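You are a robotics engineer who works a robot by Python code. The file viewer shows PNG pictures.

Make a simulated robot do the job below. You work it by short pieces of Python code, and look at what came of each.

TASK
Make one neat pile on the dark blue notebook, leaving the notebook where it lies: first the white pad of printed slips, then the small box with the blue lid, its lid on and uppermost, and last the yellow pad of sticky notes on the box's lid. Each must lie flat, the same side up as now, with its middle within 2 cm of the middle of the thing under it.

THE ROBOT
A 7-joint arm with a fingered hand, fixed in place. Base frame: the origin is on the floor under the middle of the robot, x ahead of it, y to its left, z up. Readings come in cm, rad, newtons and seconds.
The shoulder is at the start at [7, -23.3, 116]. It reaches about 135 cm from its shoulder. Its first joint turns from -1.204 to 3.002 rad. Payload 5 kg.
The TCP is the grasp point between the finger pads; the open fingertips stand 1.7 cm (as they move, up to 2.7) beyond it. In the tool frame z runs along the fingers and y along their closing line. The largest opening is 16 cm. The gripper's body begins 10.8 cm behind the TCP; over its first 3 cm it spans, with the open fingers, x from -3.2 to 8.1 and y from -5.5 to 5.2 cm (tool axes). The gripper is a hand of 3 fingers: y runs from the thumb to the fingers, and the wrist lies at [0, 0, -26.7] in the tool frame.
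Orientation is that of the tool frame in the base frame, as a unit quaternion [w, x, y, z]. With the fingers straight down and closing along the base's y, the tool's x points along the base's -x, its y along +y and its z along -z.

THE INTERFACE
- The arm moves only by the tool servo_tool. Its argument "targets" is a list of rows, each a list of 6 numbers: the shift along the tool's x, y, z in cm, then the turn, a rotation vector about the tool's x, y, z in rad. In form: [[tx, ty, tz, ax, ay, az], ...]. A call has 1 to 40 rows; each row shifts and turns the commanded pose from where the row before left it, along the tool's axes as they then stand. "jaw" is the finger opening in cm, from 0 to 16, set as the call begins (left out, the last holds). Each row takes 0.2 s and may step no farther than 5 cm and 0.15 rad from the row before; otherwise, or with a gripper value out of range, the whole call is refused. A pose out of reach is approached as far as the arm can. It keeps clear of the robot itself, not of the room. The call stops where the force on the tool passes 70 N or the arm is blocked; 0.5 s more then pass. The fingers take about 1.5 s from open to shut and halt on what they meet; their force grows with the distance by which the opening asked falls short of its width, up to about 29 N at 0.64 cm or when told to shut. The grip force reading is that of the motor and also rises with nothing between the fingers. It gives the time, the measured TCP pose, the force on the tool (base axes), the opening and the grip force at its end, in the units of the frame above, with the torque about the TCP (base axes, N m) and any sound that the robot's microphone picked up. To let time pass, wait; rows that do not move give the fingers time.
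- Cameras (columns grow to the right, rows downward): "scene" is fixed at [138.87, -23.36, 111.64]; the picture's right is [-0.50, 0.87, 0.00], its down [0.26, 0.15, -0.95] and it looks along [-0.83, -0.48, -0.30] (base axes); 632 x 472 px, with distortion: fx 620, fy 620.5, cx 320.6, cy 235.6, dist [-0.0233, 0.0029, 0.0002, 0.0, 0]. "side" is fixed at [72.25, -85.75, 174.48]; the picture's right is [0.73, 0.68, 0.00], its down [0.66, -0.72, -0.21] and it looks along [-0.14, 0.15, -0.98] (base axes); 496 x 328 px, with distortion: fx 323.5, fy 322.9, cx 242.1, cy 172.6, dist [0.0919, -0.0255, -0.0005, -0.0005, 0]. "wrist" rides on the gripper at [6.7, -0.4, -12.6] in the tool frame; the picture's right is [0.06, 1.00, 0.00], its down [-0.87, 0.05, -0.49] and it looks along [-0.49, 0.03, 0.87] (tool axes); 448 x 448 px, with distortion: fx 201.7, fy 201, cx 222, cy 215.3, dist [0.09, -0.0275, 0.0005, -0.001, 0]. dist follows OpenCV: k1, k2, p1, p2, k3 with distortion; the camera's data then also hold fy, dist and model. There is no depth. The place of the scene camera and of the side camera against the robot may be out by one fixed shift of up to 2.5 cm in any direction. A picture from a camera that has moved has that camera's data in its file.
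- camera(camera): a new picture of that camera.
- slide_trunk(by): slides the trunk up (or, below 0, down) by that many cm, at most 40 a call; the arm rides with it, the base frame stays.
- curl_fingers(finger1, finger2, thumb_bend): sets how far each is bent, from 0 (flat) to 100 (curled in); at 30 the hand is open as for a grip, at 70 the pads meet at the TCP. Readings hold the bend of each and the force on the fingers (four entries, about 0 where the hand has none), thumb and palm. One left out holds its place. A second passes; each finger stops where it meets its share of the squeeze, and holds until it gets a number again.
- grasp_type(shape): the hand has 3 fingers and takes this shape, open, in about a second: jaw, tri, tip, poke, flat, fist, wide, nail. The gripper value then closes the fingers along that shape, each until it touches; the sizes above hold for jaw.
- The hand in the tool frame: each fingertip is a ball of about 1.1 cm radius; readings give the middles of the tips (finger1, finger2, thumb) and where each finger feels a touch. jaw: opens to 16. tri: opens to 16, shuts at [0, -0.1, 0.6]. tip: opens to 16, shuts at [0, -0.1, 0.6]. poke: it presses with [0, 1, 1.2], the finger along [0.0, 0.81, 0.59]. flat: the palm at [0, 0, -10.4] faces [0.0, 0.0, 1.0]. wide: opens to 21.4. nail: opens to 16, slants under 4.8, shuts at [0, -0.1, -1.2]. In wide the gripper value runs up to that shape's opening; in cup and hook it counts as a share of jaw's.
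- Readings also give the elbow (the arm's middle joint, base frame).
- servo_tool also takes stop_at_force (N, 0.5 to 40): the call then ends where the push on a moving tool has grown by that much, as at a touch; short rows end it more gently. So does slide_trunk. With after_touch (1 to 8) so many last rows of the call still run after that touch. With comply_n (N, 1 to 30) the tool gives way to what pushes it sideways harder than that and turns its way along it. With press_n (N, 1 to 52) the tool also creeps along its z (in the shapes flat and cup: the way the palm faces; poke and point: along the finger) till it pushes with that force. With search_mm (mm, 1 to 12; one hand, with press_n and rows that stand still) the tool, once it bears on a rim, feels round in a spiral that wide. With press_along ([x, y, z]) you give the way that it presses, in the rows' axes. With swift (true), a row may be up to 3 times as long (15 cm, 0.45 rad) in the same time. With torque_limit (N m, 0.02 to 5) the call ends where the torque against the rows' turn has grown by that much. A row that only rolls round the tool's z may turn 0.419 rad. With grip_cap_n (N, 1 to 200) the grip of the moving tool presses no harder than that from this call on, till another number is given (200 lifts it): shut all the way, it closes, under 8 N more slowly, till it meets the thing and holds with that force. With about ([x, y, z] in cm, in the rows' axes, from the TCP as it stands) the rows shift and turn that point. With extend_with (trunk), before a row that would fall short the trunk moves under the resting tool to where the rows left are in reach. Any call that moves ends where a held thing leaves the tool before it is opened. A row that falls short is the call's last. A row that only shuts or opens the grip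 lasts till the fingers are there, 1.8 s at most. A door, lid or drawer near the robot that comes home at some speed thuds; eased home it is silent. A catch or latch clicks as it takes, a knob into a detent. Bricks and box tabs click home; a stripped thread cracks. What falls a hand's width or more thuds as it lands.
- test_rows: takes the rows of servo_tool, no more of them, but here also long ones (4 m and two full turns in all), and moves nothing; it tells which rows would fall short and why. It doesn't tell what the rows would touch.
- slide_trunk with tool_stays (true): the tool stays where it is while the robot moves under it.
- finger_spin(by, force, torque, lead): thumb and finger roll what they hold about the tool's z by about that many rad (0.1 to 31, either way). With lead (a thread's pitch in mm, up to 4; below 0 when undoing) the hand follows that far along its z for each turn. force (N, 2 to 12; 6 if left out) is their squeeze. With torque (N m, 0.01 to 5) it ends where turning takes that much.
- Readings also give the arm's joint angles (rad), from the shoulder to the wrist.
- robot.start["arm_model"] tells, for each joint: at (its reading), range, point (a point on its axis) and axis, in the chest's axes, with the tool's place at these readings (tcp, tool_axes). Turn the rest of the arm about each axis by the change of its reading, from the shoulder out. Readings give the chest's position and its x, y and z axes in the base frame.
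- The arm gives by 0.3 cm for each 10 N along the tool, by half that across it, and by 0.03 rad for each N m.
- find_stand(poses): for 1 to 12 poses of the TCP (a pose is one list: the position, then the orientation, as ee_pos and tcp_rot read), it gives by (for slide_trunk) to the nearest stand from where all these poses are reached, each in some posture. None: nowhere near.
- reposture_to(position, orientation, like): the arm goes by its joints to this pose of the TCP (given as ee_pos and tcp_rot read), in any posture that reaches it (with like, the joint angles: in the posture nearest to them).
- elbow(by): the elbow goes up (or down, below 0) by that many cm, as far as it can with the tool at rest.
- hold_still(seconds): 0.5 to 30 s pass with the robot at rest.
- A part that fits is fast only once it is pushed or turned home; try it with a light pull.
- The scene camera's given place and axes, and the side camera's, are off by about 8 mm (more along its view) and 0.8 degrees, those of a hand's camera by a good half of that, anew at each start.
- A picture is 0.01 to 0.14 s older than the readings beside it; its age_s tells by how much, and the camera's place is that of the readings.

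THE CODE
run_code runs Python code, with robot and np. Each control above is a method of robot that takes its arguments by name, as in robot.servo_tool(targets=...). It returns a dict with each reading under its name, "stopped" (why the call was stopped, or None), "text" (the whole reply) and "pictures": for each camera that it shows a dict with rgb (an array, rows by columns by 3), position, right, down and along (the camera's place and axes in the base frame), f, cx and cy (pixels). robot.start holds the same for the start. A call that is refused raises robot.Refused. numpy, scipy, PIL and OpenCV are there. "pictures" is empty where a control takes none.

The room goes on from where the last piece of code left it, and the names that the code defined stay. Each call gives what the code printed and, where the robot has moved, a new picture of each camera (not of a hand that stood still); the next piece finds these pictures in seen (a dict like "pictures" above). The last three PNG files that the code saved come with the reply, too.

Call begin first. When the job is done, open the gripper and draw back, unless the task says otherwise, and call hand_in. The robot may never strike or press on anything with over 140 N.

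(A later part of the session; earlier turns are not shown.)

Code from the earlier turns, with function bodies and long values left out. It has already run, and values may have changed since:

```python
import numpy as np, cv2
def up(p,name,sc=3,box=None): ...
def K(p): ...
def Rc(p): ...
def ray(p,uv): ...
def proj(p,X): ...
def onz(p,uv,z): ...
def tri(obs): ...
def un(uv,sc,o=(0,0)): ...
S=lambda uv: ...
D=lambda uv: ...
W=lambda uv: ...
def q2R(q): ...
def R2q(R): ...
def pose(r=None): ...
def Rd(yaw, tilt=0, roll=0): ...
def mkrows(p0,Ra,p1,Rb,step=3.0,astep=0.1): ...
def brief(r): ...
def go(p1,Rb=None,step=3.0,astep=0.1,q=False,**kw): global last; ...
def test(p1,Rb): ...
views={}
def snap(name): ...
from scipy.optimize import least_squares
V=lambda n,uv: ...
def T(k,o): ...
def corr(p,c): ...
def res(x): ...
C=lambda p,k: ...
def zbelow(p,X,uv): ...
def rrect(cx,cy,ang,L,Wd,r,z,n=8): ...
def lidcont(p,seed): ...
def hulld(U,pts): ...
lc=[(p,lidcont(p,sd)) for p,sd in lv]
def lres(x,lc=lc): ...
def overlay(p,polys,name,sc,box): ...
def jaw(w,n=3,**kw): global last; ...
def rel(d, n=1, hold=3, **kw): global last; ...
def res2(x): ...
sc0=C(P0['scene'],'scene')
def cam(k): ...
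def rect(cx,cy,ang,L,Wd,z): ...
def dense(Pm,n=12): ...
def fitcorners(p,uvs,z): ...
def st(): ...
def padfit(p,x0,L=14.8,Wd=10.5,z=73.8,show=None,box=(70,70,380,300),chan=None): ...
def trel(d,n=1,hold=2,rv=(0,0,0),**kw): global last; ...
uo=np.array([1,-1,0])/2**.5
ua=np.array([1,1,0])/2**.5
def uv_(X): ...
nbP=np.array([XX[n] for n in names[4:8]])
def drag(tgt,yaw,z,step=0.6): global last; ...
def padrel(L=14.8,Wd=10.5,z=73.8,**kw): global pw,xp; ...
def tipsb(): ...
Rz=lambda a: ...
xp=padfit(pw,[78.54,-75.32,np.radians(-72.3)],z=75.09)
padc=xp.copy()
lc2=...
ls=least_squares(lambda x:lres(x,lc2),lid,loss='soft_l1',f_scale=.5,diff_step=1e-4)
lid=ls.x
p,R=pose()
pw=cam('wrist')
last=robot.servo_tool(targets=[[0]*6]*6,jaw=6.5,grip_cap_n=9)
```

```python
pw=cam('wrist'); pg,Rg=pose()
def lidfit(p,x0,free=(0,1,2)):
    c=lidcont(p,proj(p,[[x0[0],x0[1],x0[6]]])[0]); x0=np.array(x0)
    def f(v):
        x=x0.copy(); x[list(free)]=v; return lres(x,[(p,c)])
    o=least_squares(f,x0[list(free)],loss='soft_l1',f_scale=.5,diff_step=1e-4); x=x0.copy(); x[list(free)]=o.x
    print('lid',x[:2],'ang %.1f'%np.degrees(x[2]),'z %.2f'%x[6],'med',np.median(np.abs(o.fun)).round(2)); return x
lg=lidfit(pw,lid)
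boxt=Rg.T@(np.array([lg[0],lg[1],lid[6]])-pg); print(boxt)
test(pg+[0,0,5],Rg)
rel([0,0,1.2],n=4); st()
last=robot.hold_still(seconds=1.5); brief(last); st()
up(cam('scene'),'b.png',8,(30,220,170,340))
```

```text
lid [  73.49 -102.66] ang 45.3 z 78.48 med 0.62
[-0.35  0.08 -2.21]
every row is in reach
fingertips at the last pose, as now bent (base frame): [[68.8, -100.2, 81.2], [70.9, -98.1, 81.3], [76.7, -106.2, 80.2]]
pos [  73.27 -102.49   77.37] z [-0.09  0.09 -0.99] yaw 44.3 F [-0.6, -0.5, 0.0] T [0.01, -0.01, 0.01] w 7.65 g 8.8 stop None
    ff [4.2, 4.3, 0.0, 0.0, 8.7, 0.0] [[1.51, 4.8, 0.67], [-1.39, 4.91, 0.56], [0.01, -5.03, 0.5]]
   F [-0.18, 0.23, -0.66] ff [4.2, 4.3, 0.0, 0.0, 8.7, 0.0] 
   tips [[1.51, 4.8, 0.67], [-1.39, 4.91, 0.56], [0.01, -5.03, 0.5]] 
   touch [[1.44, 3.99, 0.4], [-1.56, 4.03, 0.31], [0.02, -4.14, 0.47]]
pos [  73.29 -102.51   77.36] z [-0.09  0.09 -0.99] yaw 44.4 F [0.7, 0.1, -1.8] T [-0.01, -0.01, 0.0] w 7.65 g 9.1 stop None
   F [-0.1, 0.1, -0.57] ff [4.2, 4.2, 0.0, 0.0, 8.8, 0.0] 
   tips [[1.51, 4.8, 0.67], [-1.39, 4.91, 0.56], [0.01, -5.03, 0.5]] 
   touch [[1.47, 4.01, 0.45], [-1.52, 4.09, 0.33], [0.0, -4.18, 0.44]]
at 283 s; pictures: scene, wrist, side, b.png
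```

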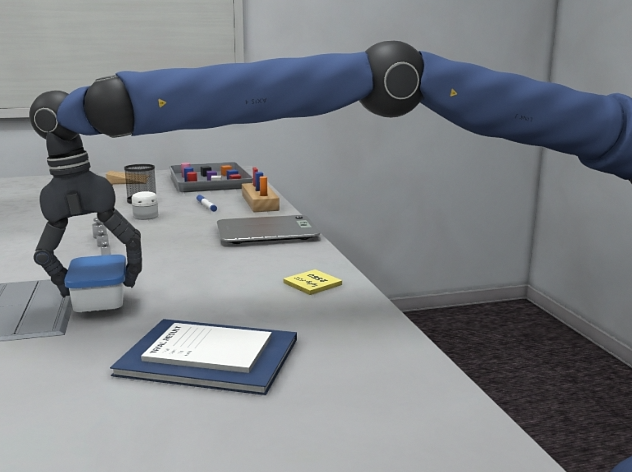

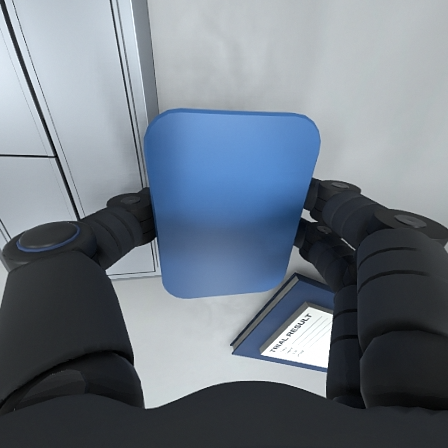

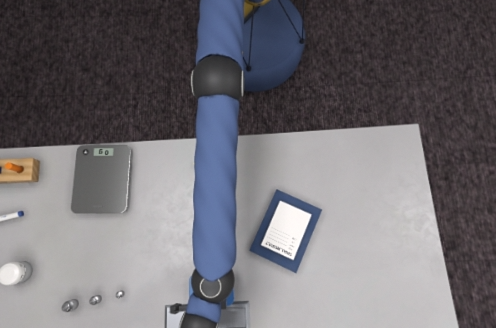

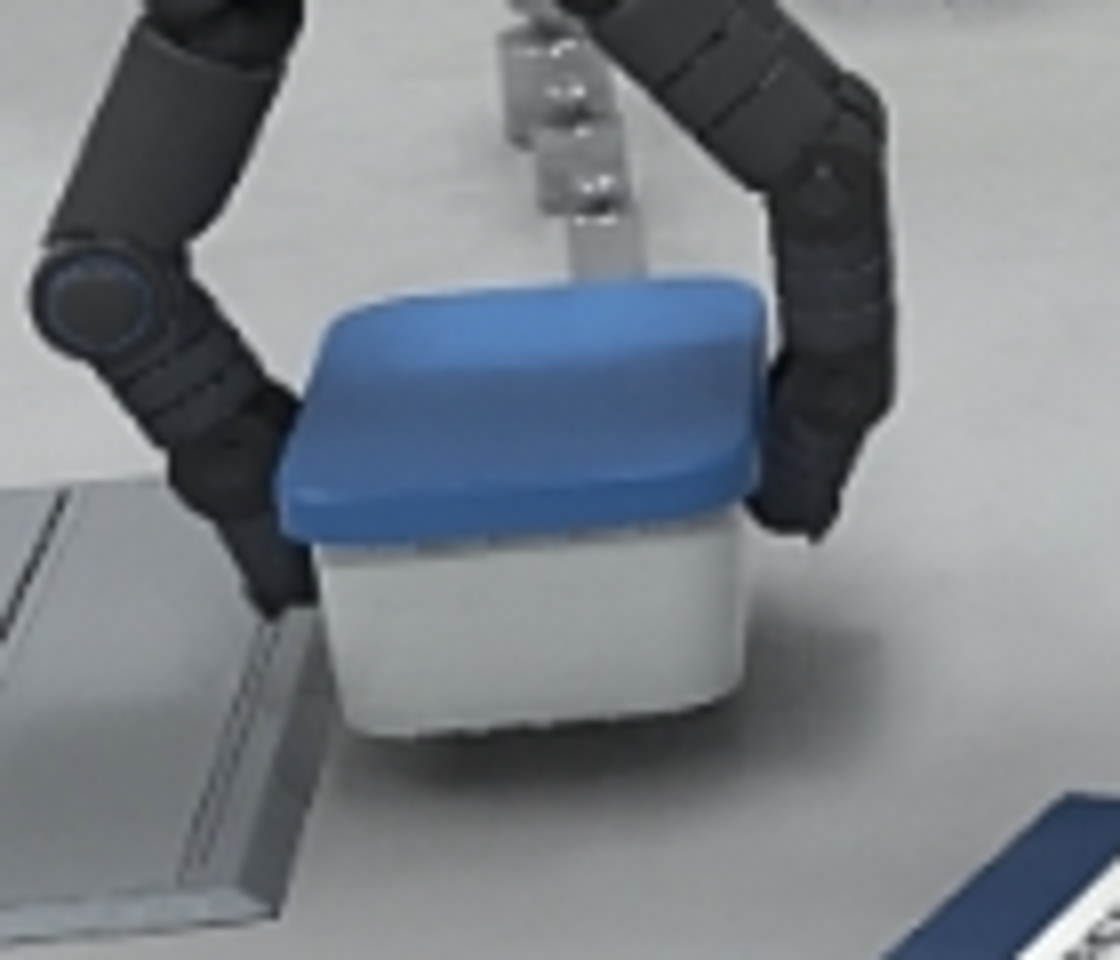

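```python
Rb=Rz(63.1)@Rg
pb=np.array([78.52,-75.3,lid[6]+2.15])-Rb@boxt; print(pb)
test(pb+[0,0,2.3],Rb)
go(pg+[-1.0,2,4.5],Rg,step=1.0); st()
if not last['stopped']:
    go(pb+[0,0,2.3],Rb,step=1.2,astep=0.05)
    last=robot.hold_still(seconds=0.6); brief(last); st()
p,R=pose(); print('box centre',p+R@boxt)
up(cam('scene'),'b.png',5,(90,240,320,410))
```

```text
[ 78.43 -75.7   78.43]
every row is in reach
fingertips at the last pose, as now bent (base frame): [[74.3, -78.7, 80.7], [73.3, -75.9, 80.9], [83.1, -74.4, 79.7]]
pos [  72.19 -101.01   80.89] z [-0.09  0.09 -0.99] yaw 44.5 F [0.4, -0.7, -1.0] T [-0.01, 0.01, 0.0] w 7.65 g 8.8 stop None
   F None ff [4.2, 4.2, 0.0, 0.1, 8.6, 0.1] 
   tips [[1.51, 4.8, 0.67], [-1.39, 4.91, 0.56], [0.01, -5.03, 0.5]] 
   touch [[1.51, 4.08, 0.44], [-1.62, 3.98, 0.33], [0.05, -4.04, 0.54]]
pos [ 78.29 -75.46  80.66] z [-0.13 -0.04 -0.99] yaw -252.8 F [0.6, -0.1, -0.6] T [0.05, 0.03, -0.01] w 7.64 g 9.2 stop None
pos [ 78.29 -75.46  80.66] z [-0.13 -0.04 -0.99] yaw -252.8 F [-0.5, 0.5, 0.3] T [-0.03, -0.04, 0.0] w 7.64 g 9.6 stop None
   F [-0.31, 0.2, -0.64] ff [4.1, 4.1, 0.0, 0.0, 8.6, 0.0] 
   tips [[1.51, 4.8, 0.67], [-1.39, 4.91, 0.56], [0.01, -5.03, 0.5]] 
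   touch [[1.48, 3.95, 0.39], [-1.49, 4.1, 0.28], [-0.08, -4.11, 0.59]]
box centre [ 78.4  -75.07  82.86]
at 290 s; pictures: scene, wrist, side, b.png
```

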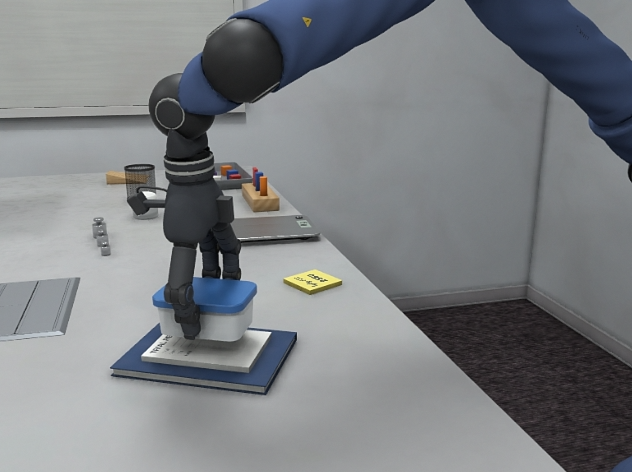

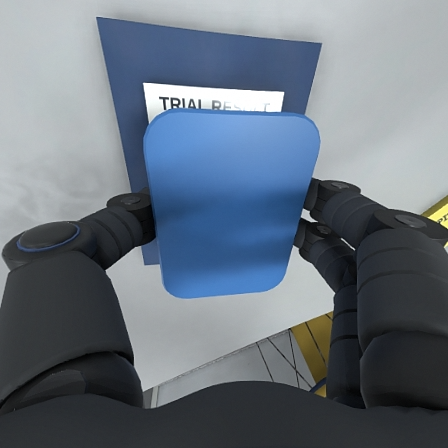

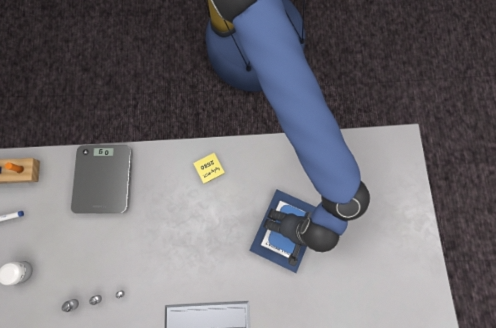

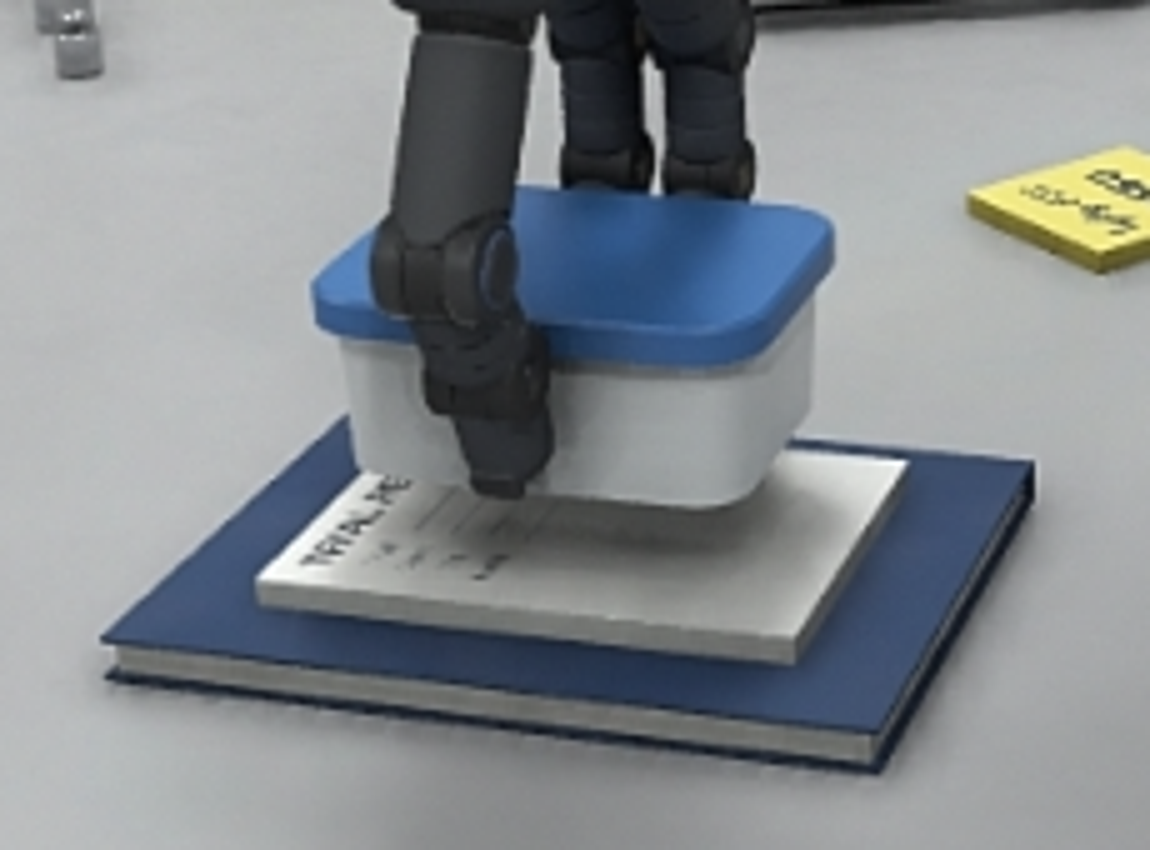

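```python
rel([0.12,-0.2,-1.5],n=3,hold=1,stop_at_force=4)
p,R=pose(); t=R.T@np.array([0,0,-0.12])
last=robot.servo_tool(targets=[[float(x) for x in t]+[0,0,0]]*12,stop_at_force=2.5); brief(last); st()
p,R=pose(); print('box centre',p+R@boxt)
if last['stopped'] and abs(p[2]-78.43)<0.4:
    last=robot.servo_tool(targets=[[0]*6]*4,jaw=6.5,grip_cap_n=2); brief(last)
    jaw(9,4); brief(last); st()
    jaw(12,4,grip_cap_n=200); brief(last)
    rel([0,0,9],n=8,hold=2,stop_at_force=4)
pw=cam('wrist'); ps=cam('scene')
x0=lid.copy(); x0[:3]=[78.5,-75.3,np.radians(108.2)]; x0[6]+=2.15
lb=lidfit(pw,x0); lidfit(ps,x0)
overlay(pw,[dense(nbP),dense(rect(*padc,14.8,10.5,75.09)),dense(rrect(*lb[:7]),3)],'a.png',3,(40,0,400,330))
up(ps,'b.png',5,(90,240,320,410))
```

```text
pos [ 78.48 -75.97  79.11] z [-0.13 -0.04 -0.99] yaw -252.7 F [-0.3, 0.0, -0.3] T [-0.03, 0.02, 0.0] w 7.64 g 9.2 stop None
    ff [4.2, 4.1, 0.1, 0.0, 8.6, 0.1] [[1.51, 4.8, 0.67], [-1.39, 4.91, 0.56], [0.01, -5.03, 0.5]]
pos [ 78.6  -75.79  78.36] z [-0.13 -0.04 -0.99] yaw -252.7 F [-0.2, -0.3, 1.7] T [-0.01, -0.03, -0.01] w 7.56 g 8.8 stop stopped in row 10: the force on the tool changed by as much as was asked; the commanded pose now lies on the row's line, as far along as the tool got
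   F None ff [4.3, 4.3, 0.0, 0.1, 8.9, 0.0] 
   tips [[1.51, 4.8, 0.67], [-1.45, 4.88, 0.69], [0.01, -5.03, 0.5]] 
   touch [[1.55, 4.06, 0.41], [-1.57, 4.06, 0.27], [-0.06, -4.09, 0.5]]
box centre [ 78.7  -75.4   80.56]
pos [ 78.62 -75.74  78.38] z [-0.13 -0.04 -0.99] yaw -252.7 F [0.3, -0.6, 1.4] T [0.03, -0.07, 0.02] w 7.75 g 2.2 stop None
pos [ 78.6  -75.74  78.36] z [-0.13 -0.04 -0.99] yaw -252.8 F [0.2, -1.1, 0.3] T [0.0, -0.02, -0.02] w 8.96 g 0.1 stop None
   F [0.28, 0.07, 0.14] ff [0.1, 0.0, 0.0, 0.1, 0.0, 0.0] 
   tips [[1.57, 5.55, 0.53], [-1.53, 5.51, 0.64], [-0.02, -5.78, 0.52]] 
   touch None
pos [ 78.6  -75.74  78.36] z [-0.13 -0.04 -0.99] yaw -252.8 F [-0.5, 0.3, 0.9] T [0.02, -0.03, -0.02] w 11.7 g 0.0 stop None
pos [ 78.44 -75.81  87.18] z [-0.13 -0.04 -0.99] yaw -252.7 F [-0.6, 0.1, 0.1] T [-0.01, -0.02, -0.03] w 11.7 g 0.0 stop None
    ff [0.0, 0.0, 0.1, 0.0, 0.0, 0.1] [[1.43, 7.01, 0.57], [-1.48, 7.0, 0.57], [0.0, -7.2, 0.47]]
lid [ 79.29 -76.58] ang 110.3 z 80.63 med 12.81
lid [ 79.01 -75.52] ang 108.5 z 80.63 med 0.27
at 302 s; pictures: scene, wrist, side, a.png, b.png
```

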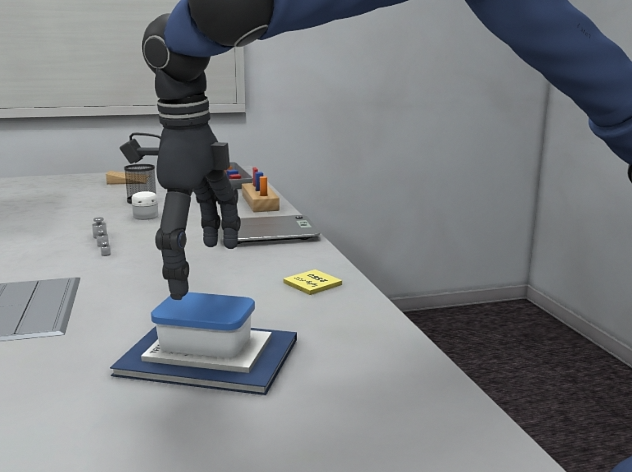

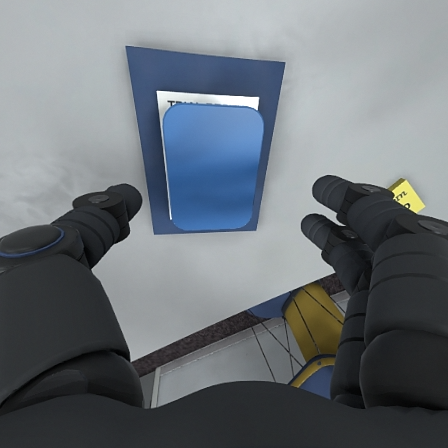

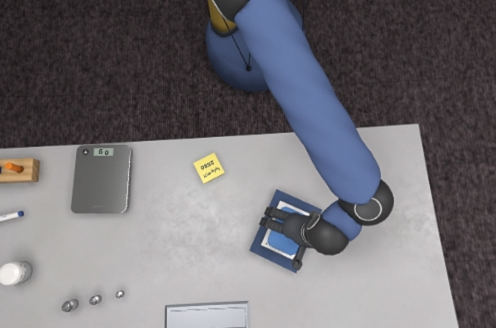

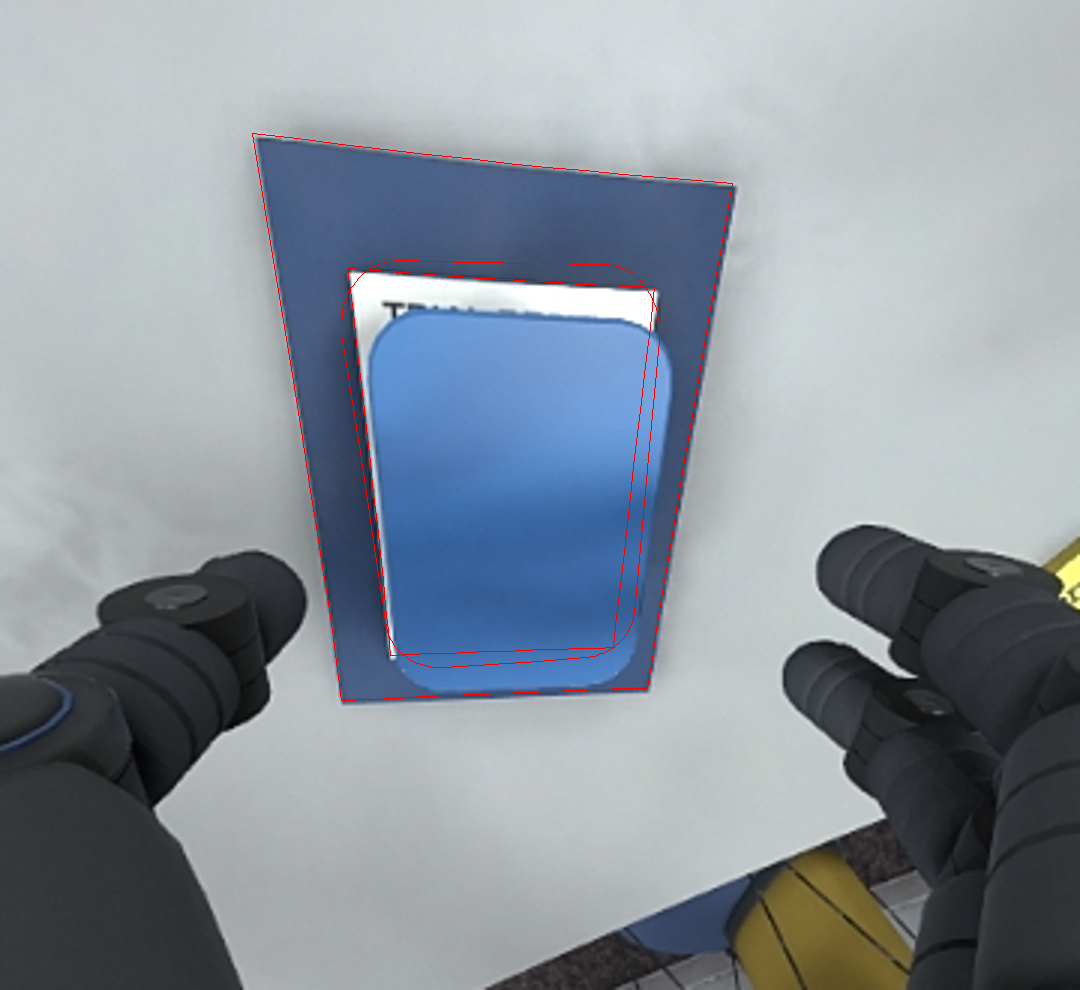

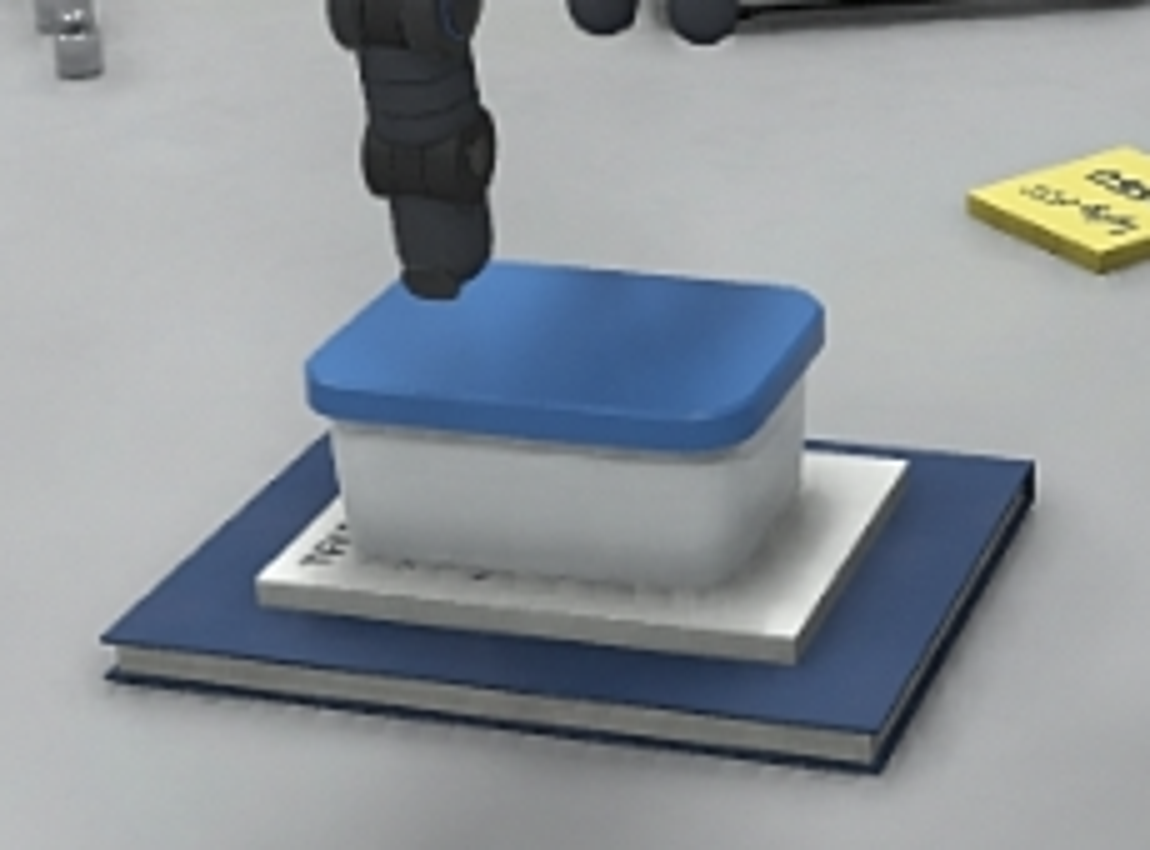

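```python
def lidcont2(p,seed):
    im=cv2.resize(p['rgb'],None,fx=4,fy=4,interpolation=cv2.INTER_CUBIC).astype(int)
    m=((im[...,2]-im[...,0]>62)).astype(np.uint8)
    n,lab=cv2.connectedComponents(m); l=lab[int(seed[1]*4),int(seed[0]*4)]
    c=max(cv2.findContours((lab==l).astype(np.uint8),cv2.RETR_EXTERNAL,cv2.CHAIN_APPROX_NONE)[0],key=len)[:,0]
    return (c[::6]+.5)/4-.5
lidcont_old=lidcont; lidcont=lidcont2
lb=lidfit(pw,x0); overlay(pw,[dense(rrect(*lb[:7]),3)],'a.png',4,(120,60,310,260))
go([76,-75,92],Rd(107))
test([62,-76,92],Rd(0))
go([62,-76,92],Rd(0),astep=0.12)
test([47.2,-77.3,85],Rd(-109.4))
go([47.2,-77.3,85],Rd(-109.4),astep=0.12)
go([47.2,-77.3,78],Rd(-109.4),step=1.5)
last=robot.hold_still(seconds=0.5); print(last['text'])
yel=lambda im:(im[...,0]+im[...,1])/2-im[...,2]+0.6*im[...,1]
d=padrel(7.6,7.6,73.86,show='b.png',chan=yel,box=(100,90,350,290))
```

```text
lid [ 78.53 -75.6 ] ang 107.9 z 80.63 med 0.38
pos [ 76.17 -75.03  92.02] z [-0. -0. -1.] yaw -252.9 F [0.2, -0.3, 0.8] T [0.05, 0.01, 0.02] w 11.7 g 0.0 stop None
every row is in reach
fingertips at the last pose, as now bent (base frame): [[60.4, -69.0, 91.4], [63.4, -69.0, 91.5], [61.9, -83.2, 91.5]]
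pos [ 61.96 -76.08  92.11] z [ 0.    0.01 -1.  ] yaw 0.0 F [0.3, 0.2, 0.6] T [0.03, 0.0, 0.02] w 11.7 g 0.1 stop None
every row is in reach
fingertips at the last pose, as now bent (base frame): [[54.2, -78.2, 84.4], [53.2, -81.0, 84.4], [40.3, -74.9, 84.4]]
pos [ 47.17 -77.29  85.16] z [-0.   -0.01 -1.  ] yaw -109.4 F [-0.4, -0.5, -0.4] T [-0.01, -0.02, 0.01] w 11.7 g 0.0 stop None
pos [ 47.12 -77.31  77.97] z [ 0.  0. -1.] yaw -109.2 F [0.6, 0.0, 0.0] T [-0.01, -0.05, -0.02] w 11.7 g 0.0 stop None
time: 311.7
ee_pos: [47.37, -77.27, 77.85]
tcp_rot: [0.0, 0.816, 0.578, 0.003]
force: [0.5, -0.3, 0.2]
mean force: [0.14, -0.12, -0.13]
torque: [-0.02, -0.01, 0.0]
width: 11.7
gripper_force: 0.1
shape: jaw
bend: [40.0, 40.0, 41.0]
finger forces: [0.1, 0.1, 0.0, 0.0, 0.1, 0.0]
fingertips: [[1.43, 7.01, 0.57], [-1.48, 7.0, 0.57], [0.0, -7.2, 0.47]]
joint angles: [0.164, 2.169, -0.424, 1.883, -1.162, 0.487, 2.145]
elbow: [5.47, -70.64, 126.24]
trunk travel left (down, up): [-34.9, 59.1]
chest position: [0.14, -0.52, 95.75]
chest axes: [[1.0, 0.0, -0.0017], [0.0, 1.0, 0.0062], [0.0017, -0.0062, 1.0]]
fit [ 47.18 -77.31] ang 160.4 n 56 med 0.023
   rel [-0.12 -0.18  3.99] dang -0.2
at 312 s; pictures: scene, wrist, side, a.png, b.png
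```

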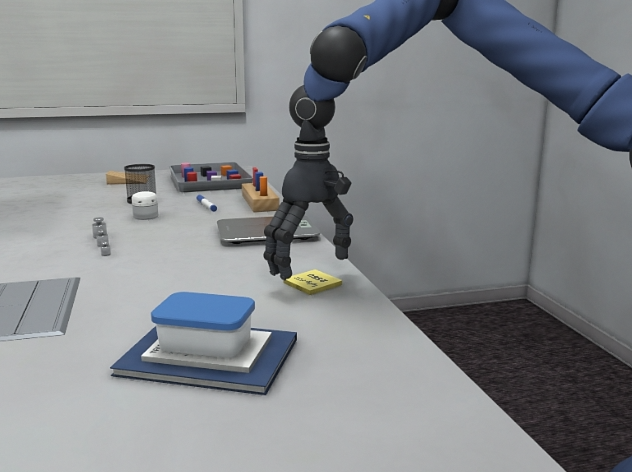

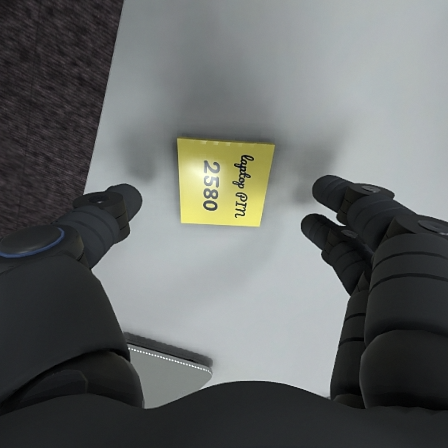

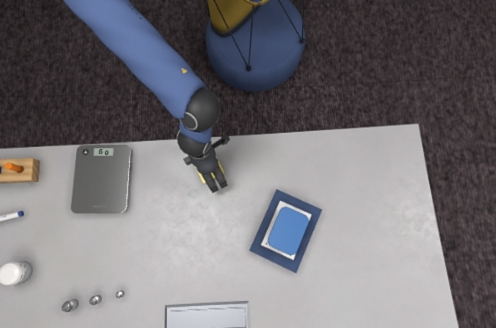

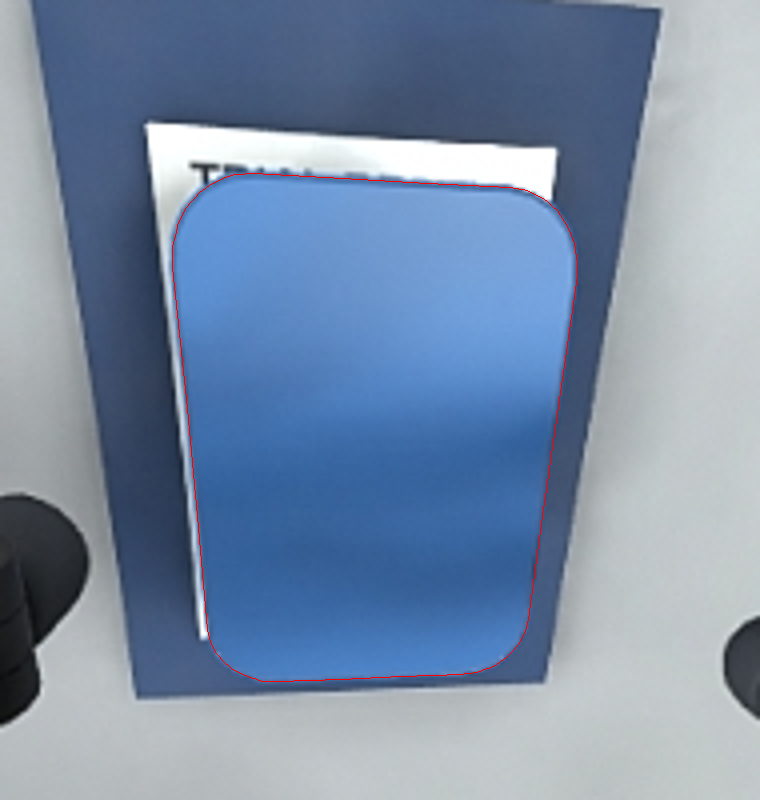

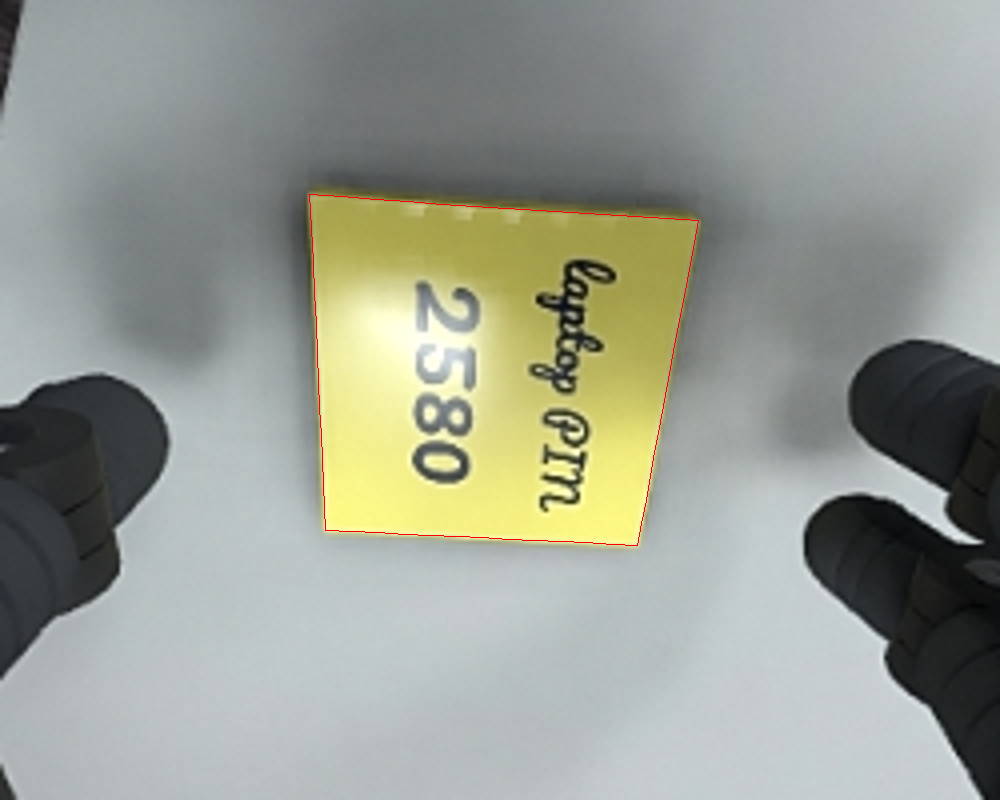

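```python
for f,t in [(34,55),(34,62),(34,66),(34,70),(34,74),(32,78)]:
    last=robot.curl_fingers(finger1=f,finger2=f,thumb_bend=t); print(f,t,last['bend'],last['fingertips'],last['width'])
    if t==70: up(cam('scene'),'a.png',8,(250,190,370,300)); up(cam('wrist'),'b.png',3,(60,100,448,400))
last=robot.servo_tool(targets=[[0]*6]*3); print(last['bend'],last['fingertips'])
last=robot.grasp_type(shape='jaw'); jaw(9.5,5); print(last['fingertips'])
for uv in [(123,0),(104,100),(84,192)]: print(uv_(onz(pw,uv,72.95)))
```

```text
34 55 [34.0, 34.0, 55.0] [[1.49, 8.33, 0.72], [-1.53, 8.33, 0.68], [0.04, -4.12, 0.53]] 10.95
34 62 [34.0, 34.0, 62.0] [[1.49, 8.33, 0.72], [-1.53, 8.33, 0.68], [-0.03, -2.68, 0.39]] 9.61
34 66 [34.0, 34.0, 66.0] [[1.49, 8.33, 0.72], [-1.53, 8.33, 0.68], [0.01, -1.99, 0.51]] 8.91
34 70 [34.0, 34.0, 70.0] [[1.49, 8.33, 0.72], [-1.53, 8.33, 0.68], [-0.02, -1.19, 0.54]] 8.13
34 74 [34.0, 34.0, 74.0] [[1.49, 8.33, 0.72], [-1.53, 8.33, 0.68], [-0.01, -0.32, 0.07]] 7.24
32 78 [32.0, 32.0, 79.0] [[1.54, 8.72, 0.69], [-1.49, 8.66, 0.66], [0.02, 0.42, -0.4]] 7.0
[32.0, 32.0, 79.0] [[1.54, 8.72, 0.69], [-1.49, 8.66, 0.66], [0.02, 0.42, -0.4]]
[[1.41, 5.89, 0.59], [-1.5, 5.8, 0.66], [0.05, -5.86, 0.51]]
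[ 77.19 -14.13]
[ 77.34 -19.93]
[ 77.5 -28.1]
at 321 s; pictures: scene, wrist, side, a.png, b.png
```

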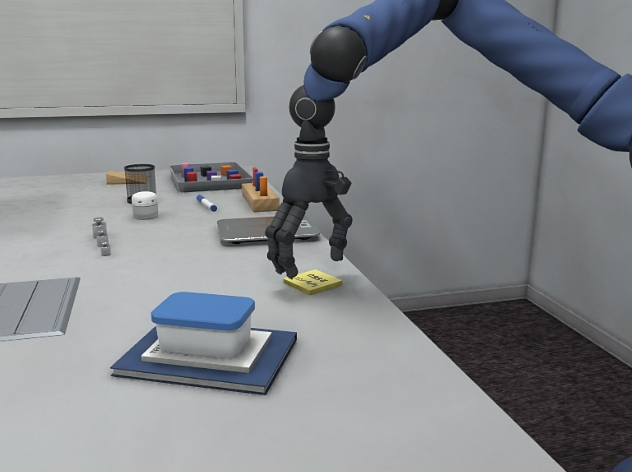

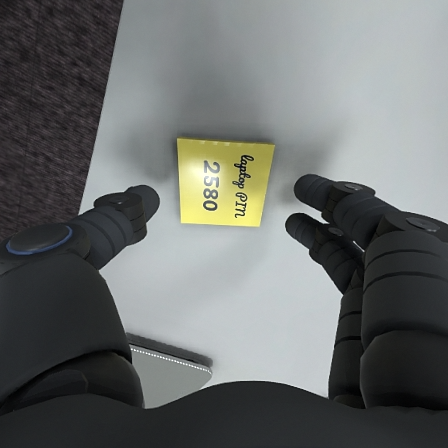

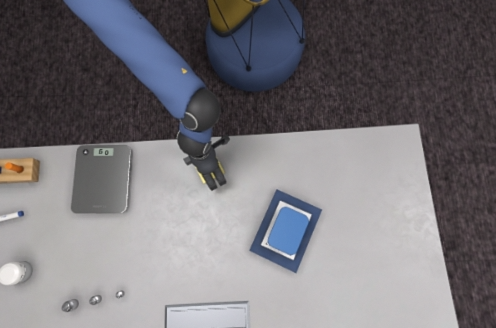

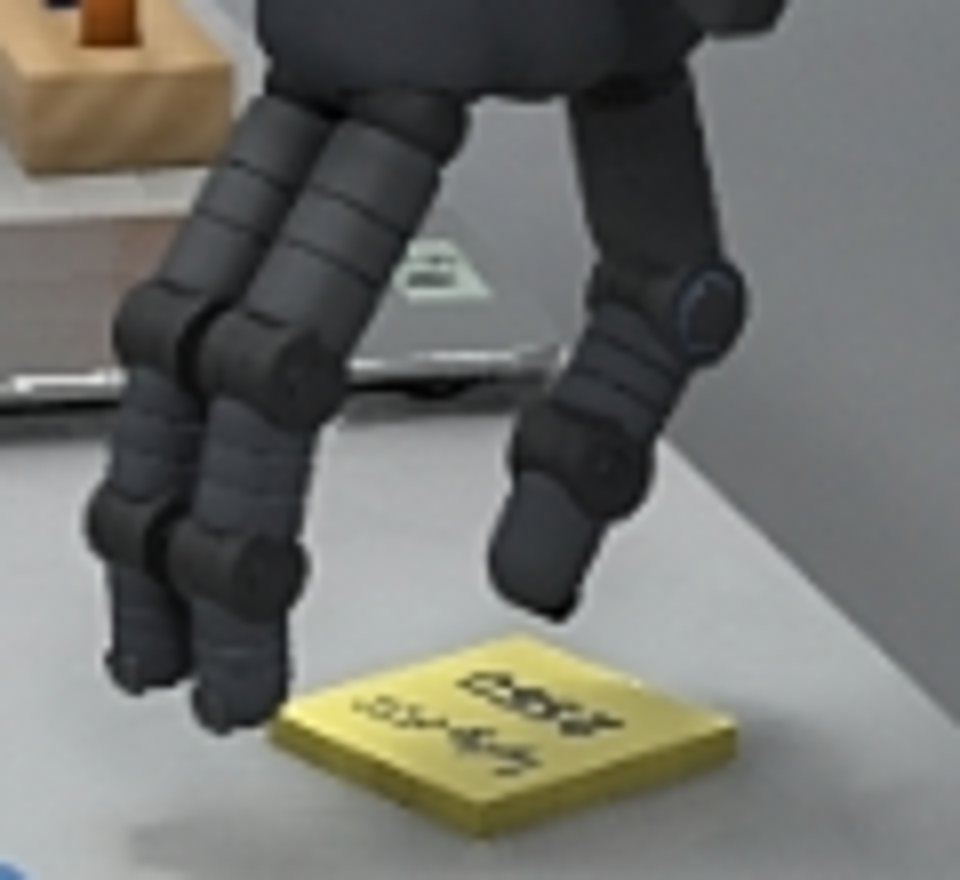

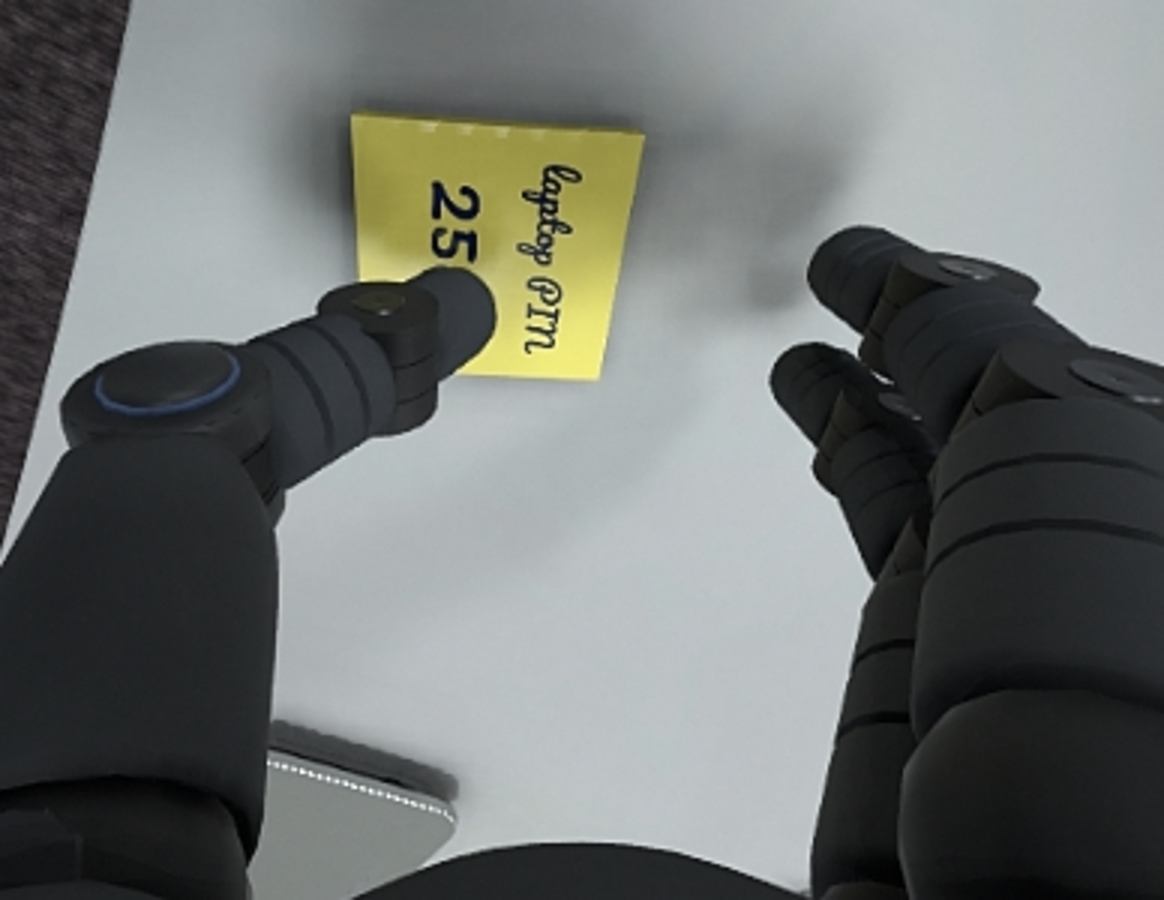

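```python
SK=dict(L=7.6,Wd=7.6,z=73.86,chan=yel,box=(100,90,350,290))
d=padrel(**SK); p,R=pose()
trel([d[0],d[1],p[2]-75.6],3,stop_at_force=4)
last=robot.servo_tool(targets=[[0,0,0.12,0,0,0]]*9,stop_at_force=2.5); brief(last); st()
zt=pose()[0][2]
trel([0,0,-0.15],1)
last=robot.servo_tool(targets=[[0]*6]*6,jaw=6.7,grip_cap_n=4); brief(last); st()
d=padrel(**SK)
c0=xp[:2].copy(); tg=(80.4*uo-21.3*ua)[:2]
for f,yw in [(0.3,-122),(0.65,-133.9),(1.0,-133.9)]:
    p,R=pose(); drag(p[:2]+c0+f*(tg-c0)-xp[:2],yw,zt+0.15,step=0.5); d=padrel(show='a.png',**SK); print(uv_(xp))
    if last['stopped'] or np.abs(d[:2]).max()>0.8: break
up(cam('scene'),'b.png',8,(280,200,420,310))
```

```text
fit [ 47.18 -77.29] ang 160.4 n 56 med 0.025
   rel [-0.1  -0.18  3.99] dang -0.2
pos [ 47.13 -77.25  75.62] z [ 0.  0. -1.] yaw -109.4 F [-0.1, 0.1, -0.7] T [0.03, 0.02, 0.02] w 9.45 g 0.0 stop None
pos [ 47.09 -77.29  74.84] z [ 0.  0. -1.] yaw -109.4 F [-1.5, 0.2, 2.4] T [-0.04, -0.07, 0.05] w 9.47 g 0.0 stop stopped in row 8: the force on the tool changed by as much as was asked; the commanded pose now lies on the row's line, as far along as the tool got
   F None ff [0.7, 0.6, 0.0, 0.0, 0.0, 0.0] 
   tips [[1.41, 5.89, 0.59], [-1.5, 5.8, 0.66], [0.05, -5.86, 0.51]] 
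   touch [[1.34, 5.97, 1.91], [-1.86, 6.01, 1.91], None]
pos [ 46.91 -77.34  75.01] z [ 0.  0. -1.] yaw -109.4 F [0.9, -0.1, 0.0] T [0.01, 0.02, 0.02] w 9.59 g 0.0 stop None
pos [ 46.87 -77.29  74.93] z [ 0.  0. -1.] yaw -109.4 F [-1.1, -0.5, 2.1] T [0.0, 0.01, 0.01] w 6.83 g 4.0 stop None
   F [0.0, 0.1, 0.89] ff [1.6, 1.6, 0.0, 0.0, 3.1, 0.0] 
   tips [[1.54, 4.61, 0.66], [-1.49, 4.45, 0.51], [0.0, -4.66, 0.5]] 
   touch [[1.46, 3.79, 1.23], [-1.57, 3.74, 1.09], [-0.03, -3.93, 1.22]]
fit [ 47.09 -77.21] ang 160.3 n 55 med 0.021
   rel [0.15 0.18 1.07] dang -0.3
pos [ 45.31 -75.7   75.13] z [-0.  0. -1.] yaw -121.9 F [0.8, -0.5, 3.4] T [0.0, 0.0, 0.03] w 6.75 g 3.5 stop None
   F None ff [1.8, 1.8, 0.0, 0.1, 3.1, 0.0] 
   tips [[1.54, 4.61, 0.66], [-1.49, 4.45, 0.51], [0.0, -4.66, 0.5]] 
   touch [[1.46, 3.83, 1.26], [-1.49, 3.81, 1.23], [-0.04, -3.74, 1.22]]
fit [ 45.67 -75.67] ang 147.9 n 55 med 0.026
   rel [0.21 0.29 1.27] dang -0.2
[ 85.8  -21.22]
pos [ 43.35 -73.81  75.01] z [ 0.01 -0.   -1.  ] yaw -133.8 F [1.4, -0.4, 4.1] T [-0.02, 0.0, 0.04] w 6.8 g 3.2 stop None
   F None ff [2.2, 2.5, 0.0, 0.0, 3.5, 0.1] 
   tips [[1.55, 4.51, 0.59], [-1.49, 4.45, 0.51], [0.0, -4.66, 0.5]] 
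   touch [[1.49, 3.81, 1.19], [-1.41, 3.85, 1.14], [0.02, -3.77, 1.15]]
fit [ 43.59 -73.77] ang 135.7 n 54 med 0.035
   rel [0.19 0.14 1.15] dang -0.4
[ 82.99 -21.34]
pos [ 41.65 -72.02  75.14] z [ 0. -0. -1.] yaw -133.8 F [1.5, 0.5, 4.6] T [-0.01, -0.05, 0.0] w 6.8 g 2.6 stop None
   F None ff [2.3, 2.5, 0.0, 0.1, 3.2, 0.0] 
   tips [[1.55, 4.51, 0.59], [-1.49, 4.53, 0.74], [0.0, -4.51, 0.51]] 
   touch [[1.53, 3.73, 1.12], [-1.41, 3.86, 1.13], [0.02, -3.73, 1.19]]
fit [ 41.85 -72.04] ang 135.9 n 55 med 0.053
   rel [0.13 0.15 1.28] dang -0.3
[ 80.53 -21.35]
at 333 s; pictures: scene, wrist, side, a.png, b.png
```

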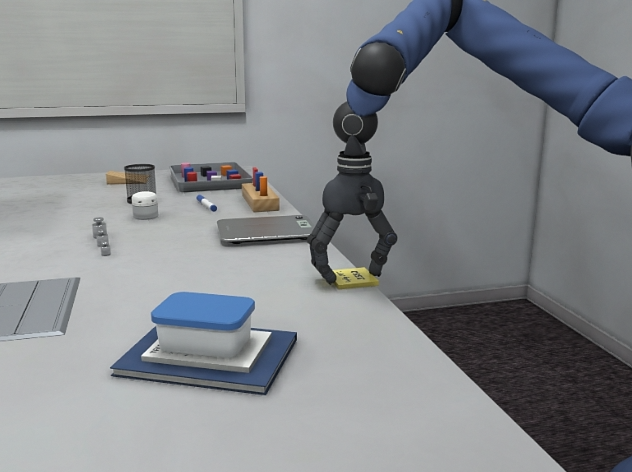

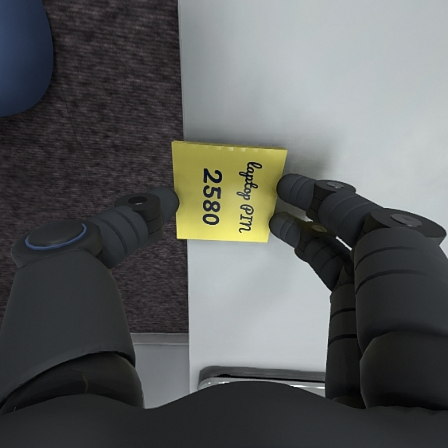

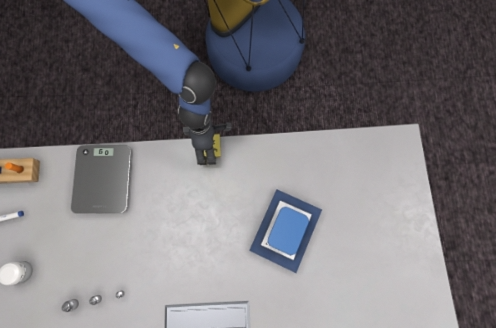

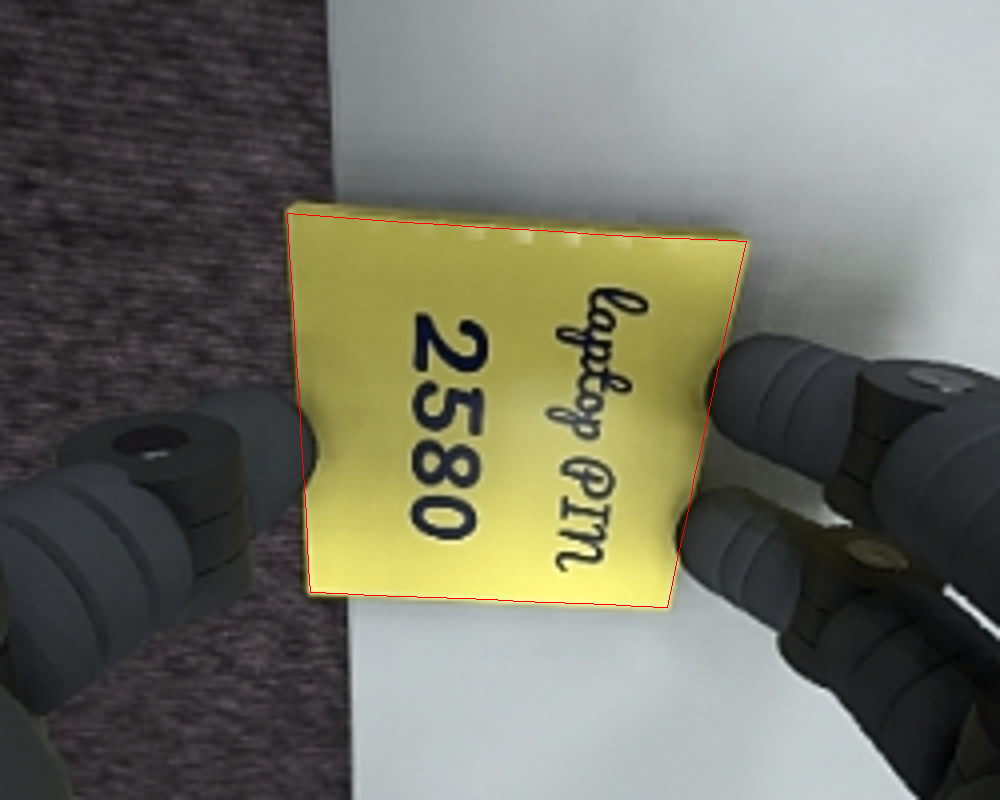

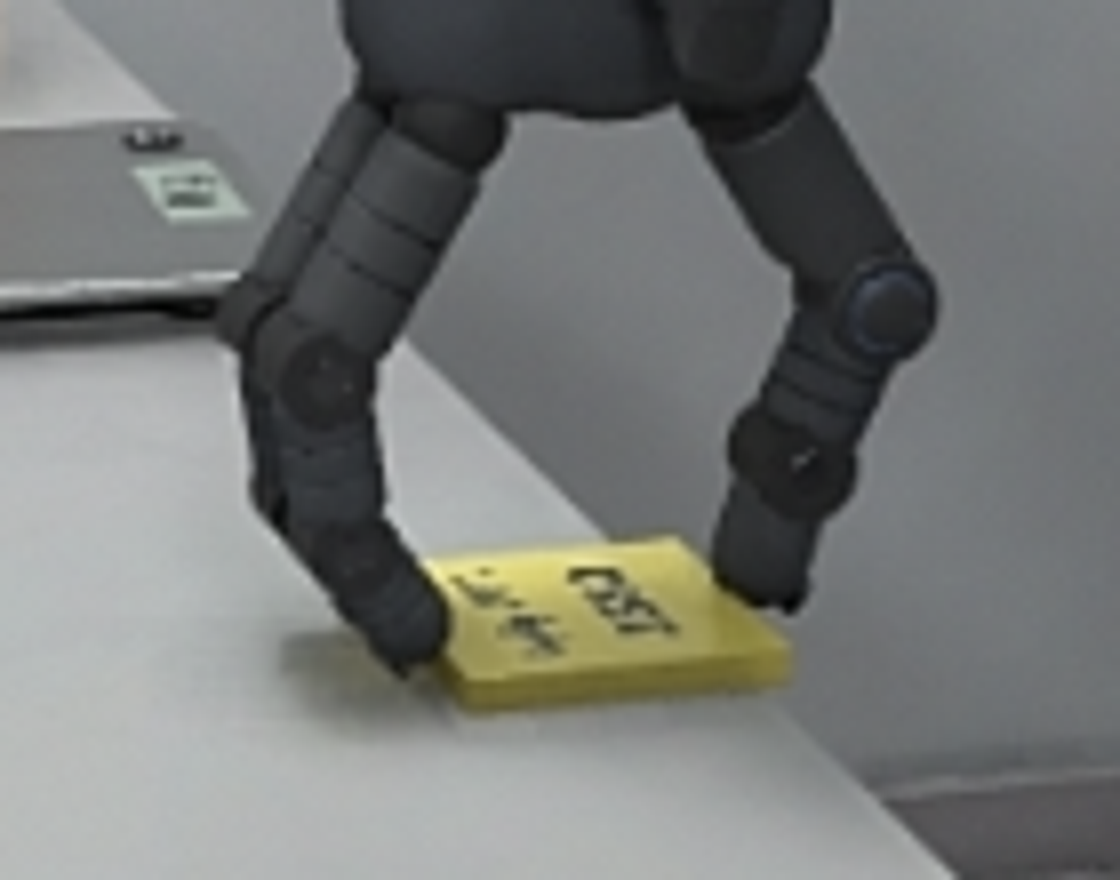

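```python
last=robot.servo_tool(targets=[[0]*6]*4,jaw=6.7,grip_cap_n=1); brief(last)
jaw(9.0,4)
trel([0,0,-2.5],3,grip_cap_n=200)
last=robot.curl_fingers(finger1=36,finger2=36,thumb_bend=60); print(last['fingertips'])
d=padrel(**SK); print(uv_(xp))
ang=np.degrees(xp[2])-180   # direction of tool y
Rs=Rd(ang-90,0,-6); yv=np.array([np.cos(np.radians(ang)),np.sin(np.radians(ang)),0])
fm=np.array(last['fingertips'])[:2].mean(0); fm[0]=0
ftar=np.r_[xp[:2],74.0]+yv*(3.8+0.93+0.3)
ps_=ftar-Rs@fm; print(ps_)
test(ps_,Rs)
go(ps_+[0,0,2.2],Rs,step=0.8,astep=0.03)
last=robot.hold_still(seconds=0.5); print(tipsb(),ftar)
```

```text
pos [ 41.64 -72.03  75.14] z [ 0. -0. -1.] yaw -133.8 F [1.5, -1.0, 3.5] T [-0.01, -0.06, 0.04] w 6.8 g 1.3 stop None
pos [ 41.58 -71.92  77.34] z [ 0. -0. -1.] yaw -133.7 F [0.2, -0.3, 0.1] T [0.0, 0.0, -0.02] w 9.03 g 0.0 stop None
[[1.46, 7.78, 0.54], [-1.49, 7.79, 0.63], [-0.05, -3.26, 0.41]]
fit [ 41.91 -71.98] ang 136.0 n 49 med 0.028
   rel [0.18 0.28 3.47] dang -0.2
[ 80.53 -21.26]
[ 39.92 -70.05  73.77]
every row is in reach
fingertips at the last pose, as now bent (base frame): [[46.6, -74.5, 74.0], [44.5, -76.6, 74.0], [37.7, -67.9, 73.1]]
pos [ 39.92 -69.97  75.85] z [ 0.08 -0.07 -0.99] yaw -134.3 F [-0.4, -0.5, -0.1] T [0.04, 0.0, -0.01] w 9.66 g 0.1 stop None
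[[ 46.48 -74.37  76.14]
 [ 44.44 -76.5   76.04]
 [ 37.65 -67.82  74.99]] [ 45.53 -75.47  74.  ]
at 340 s; pictures: scene, wrist, side
```

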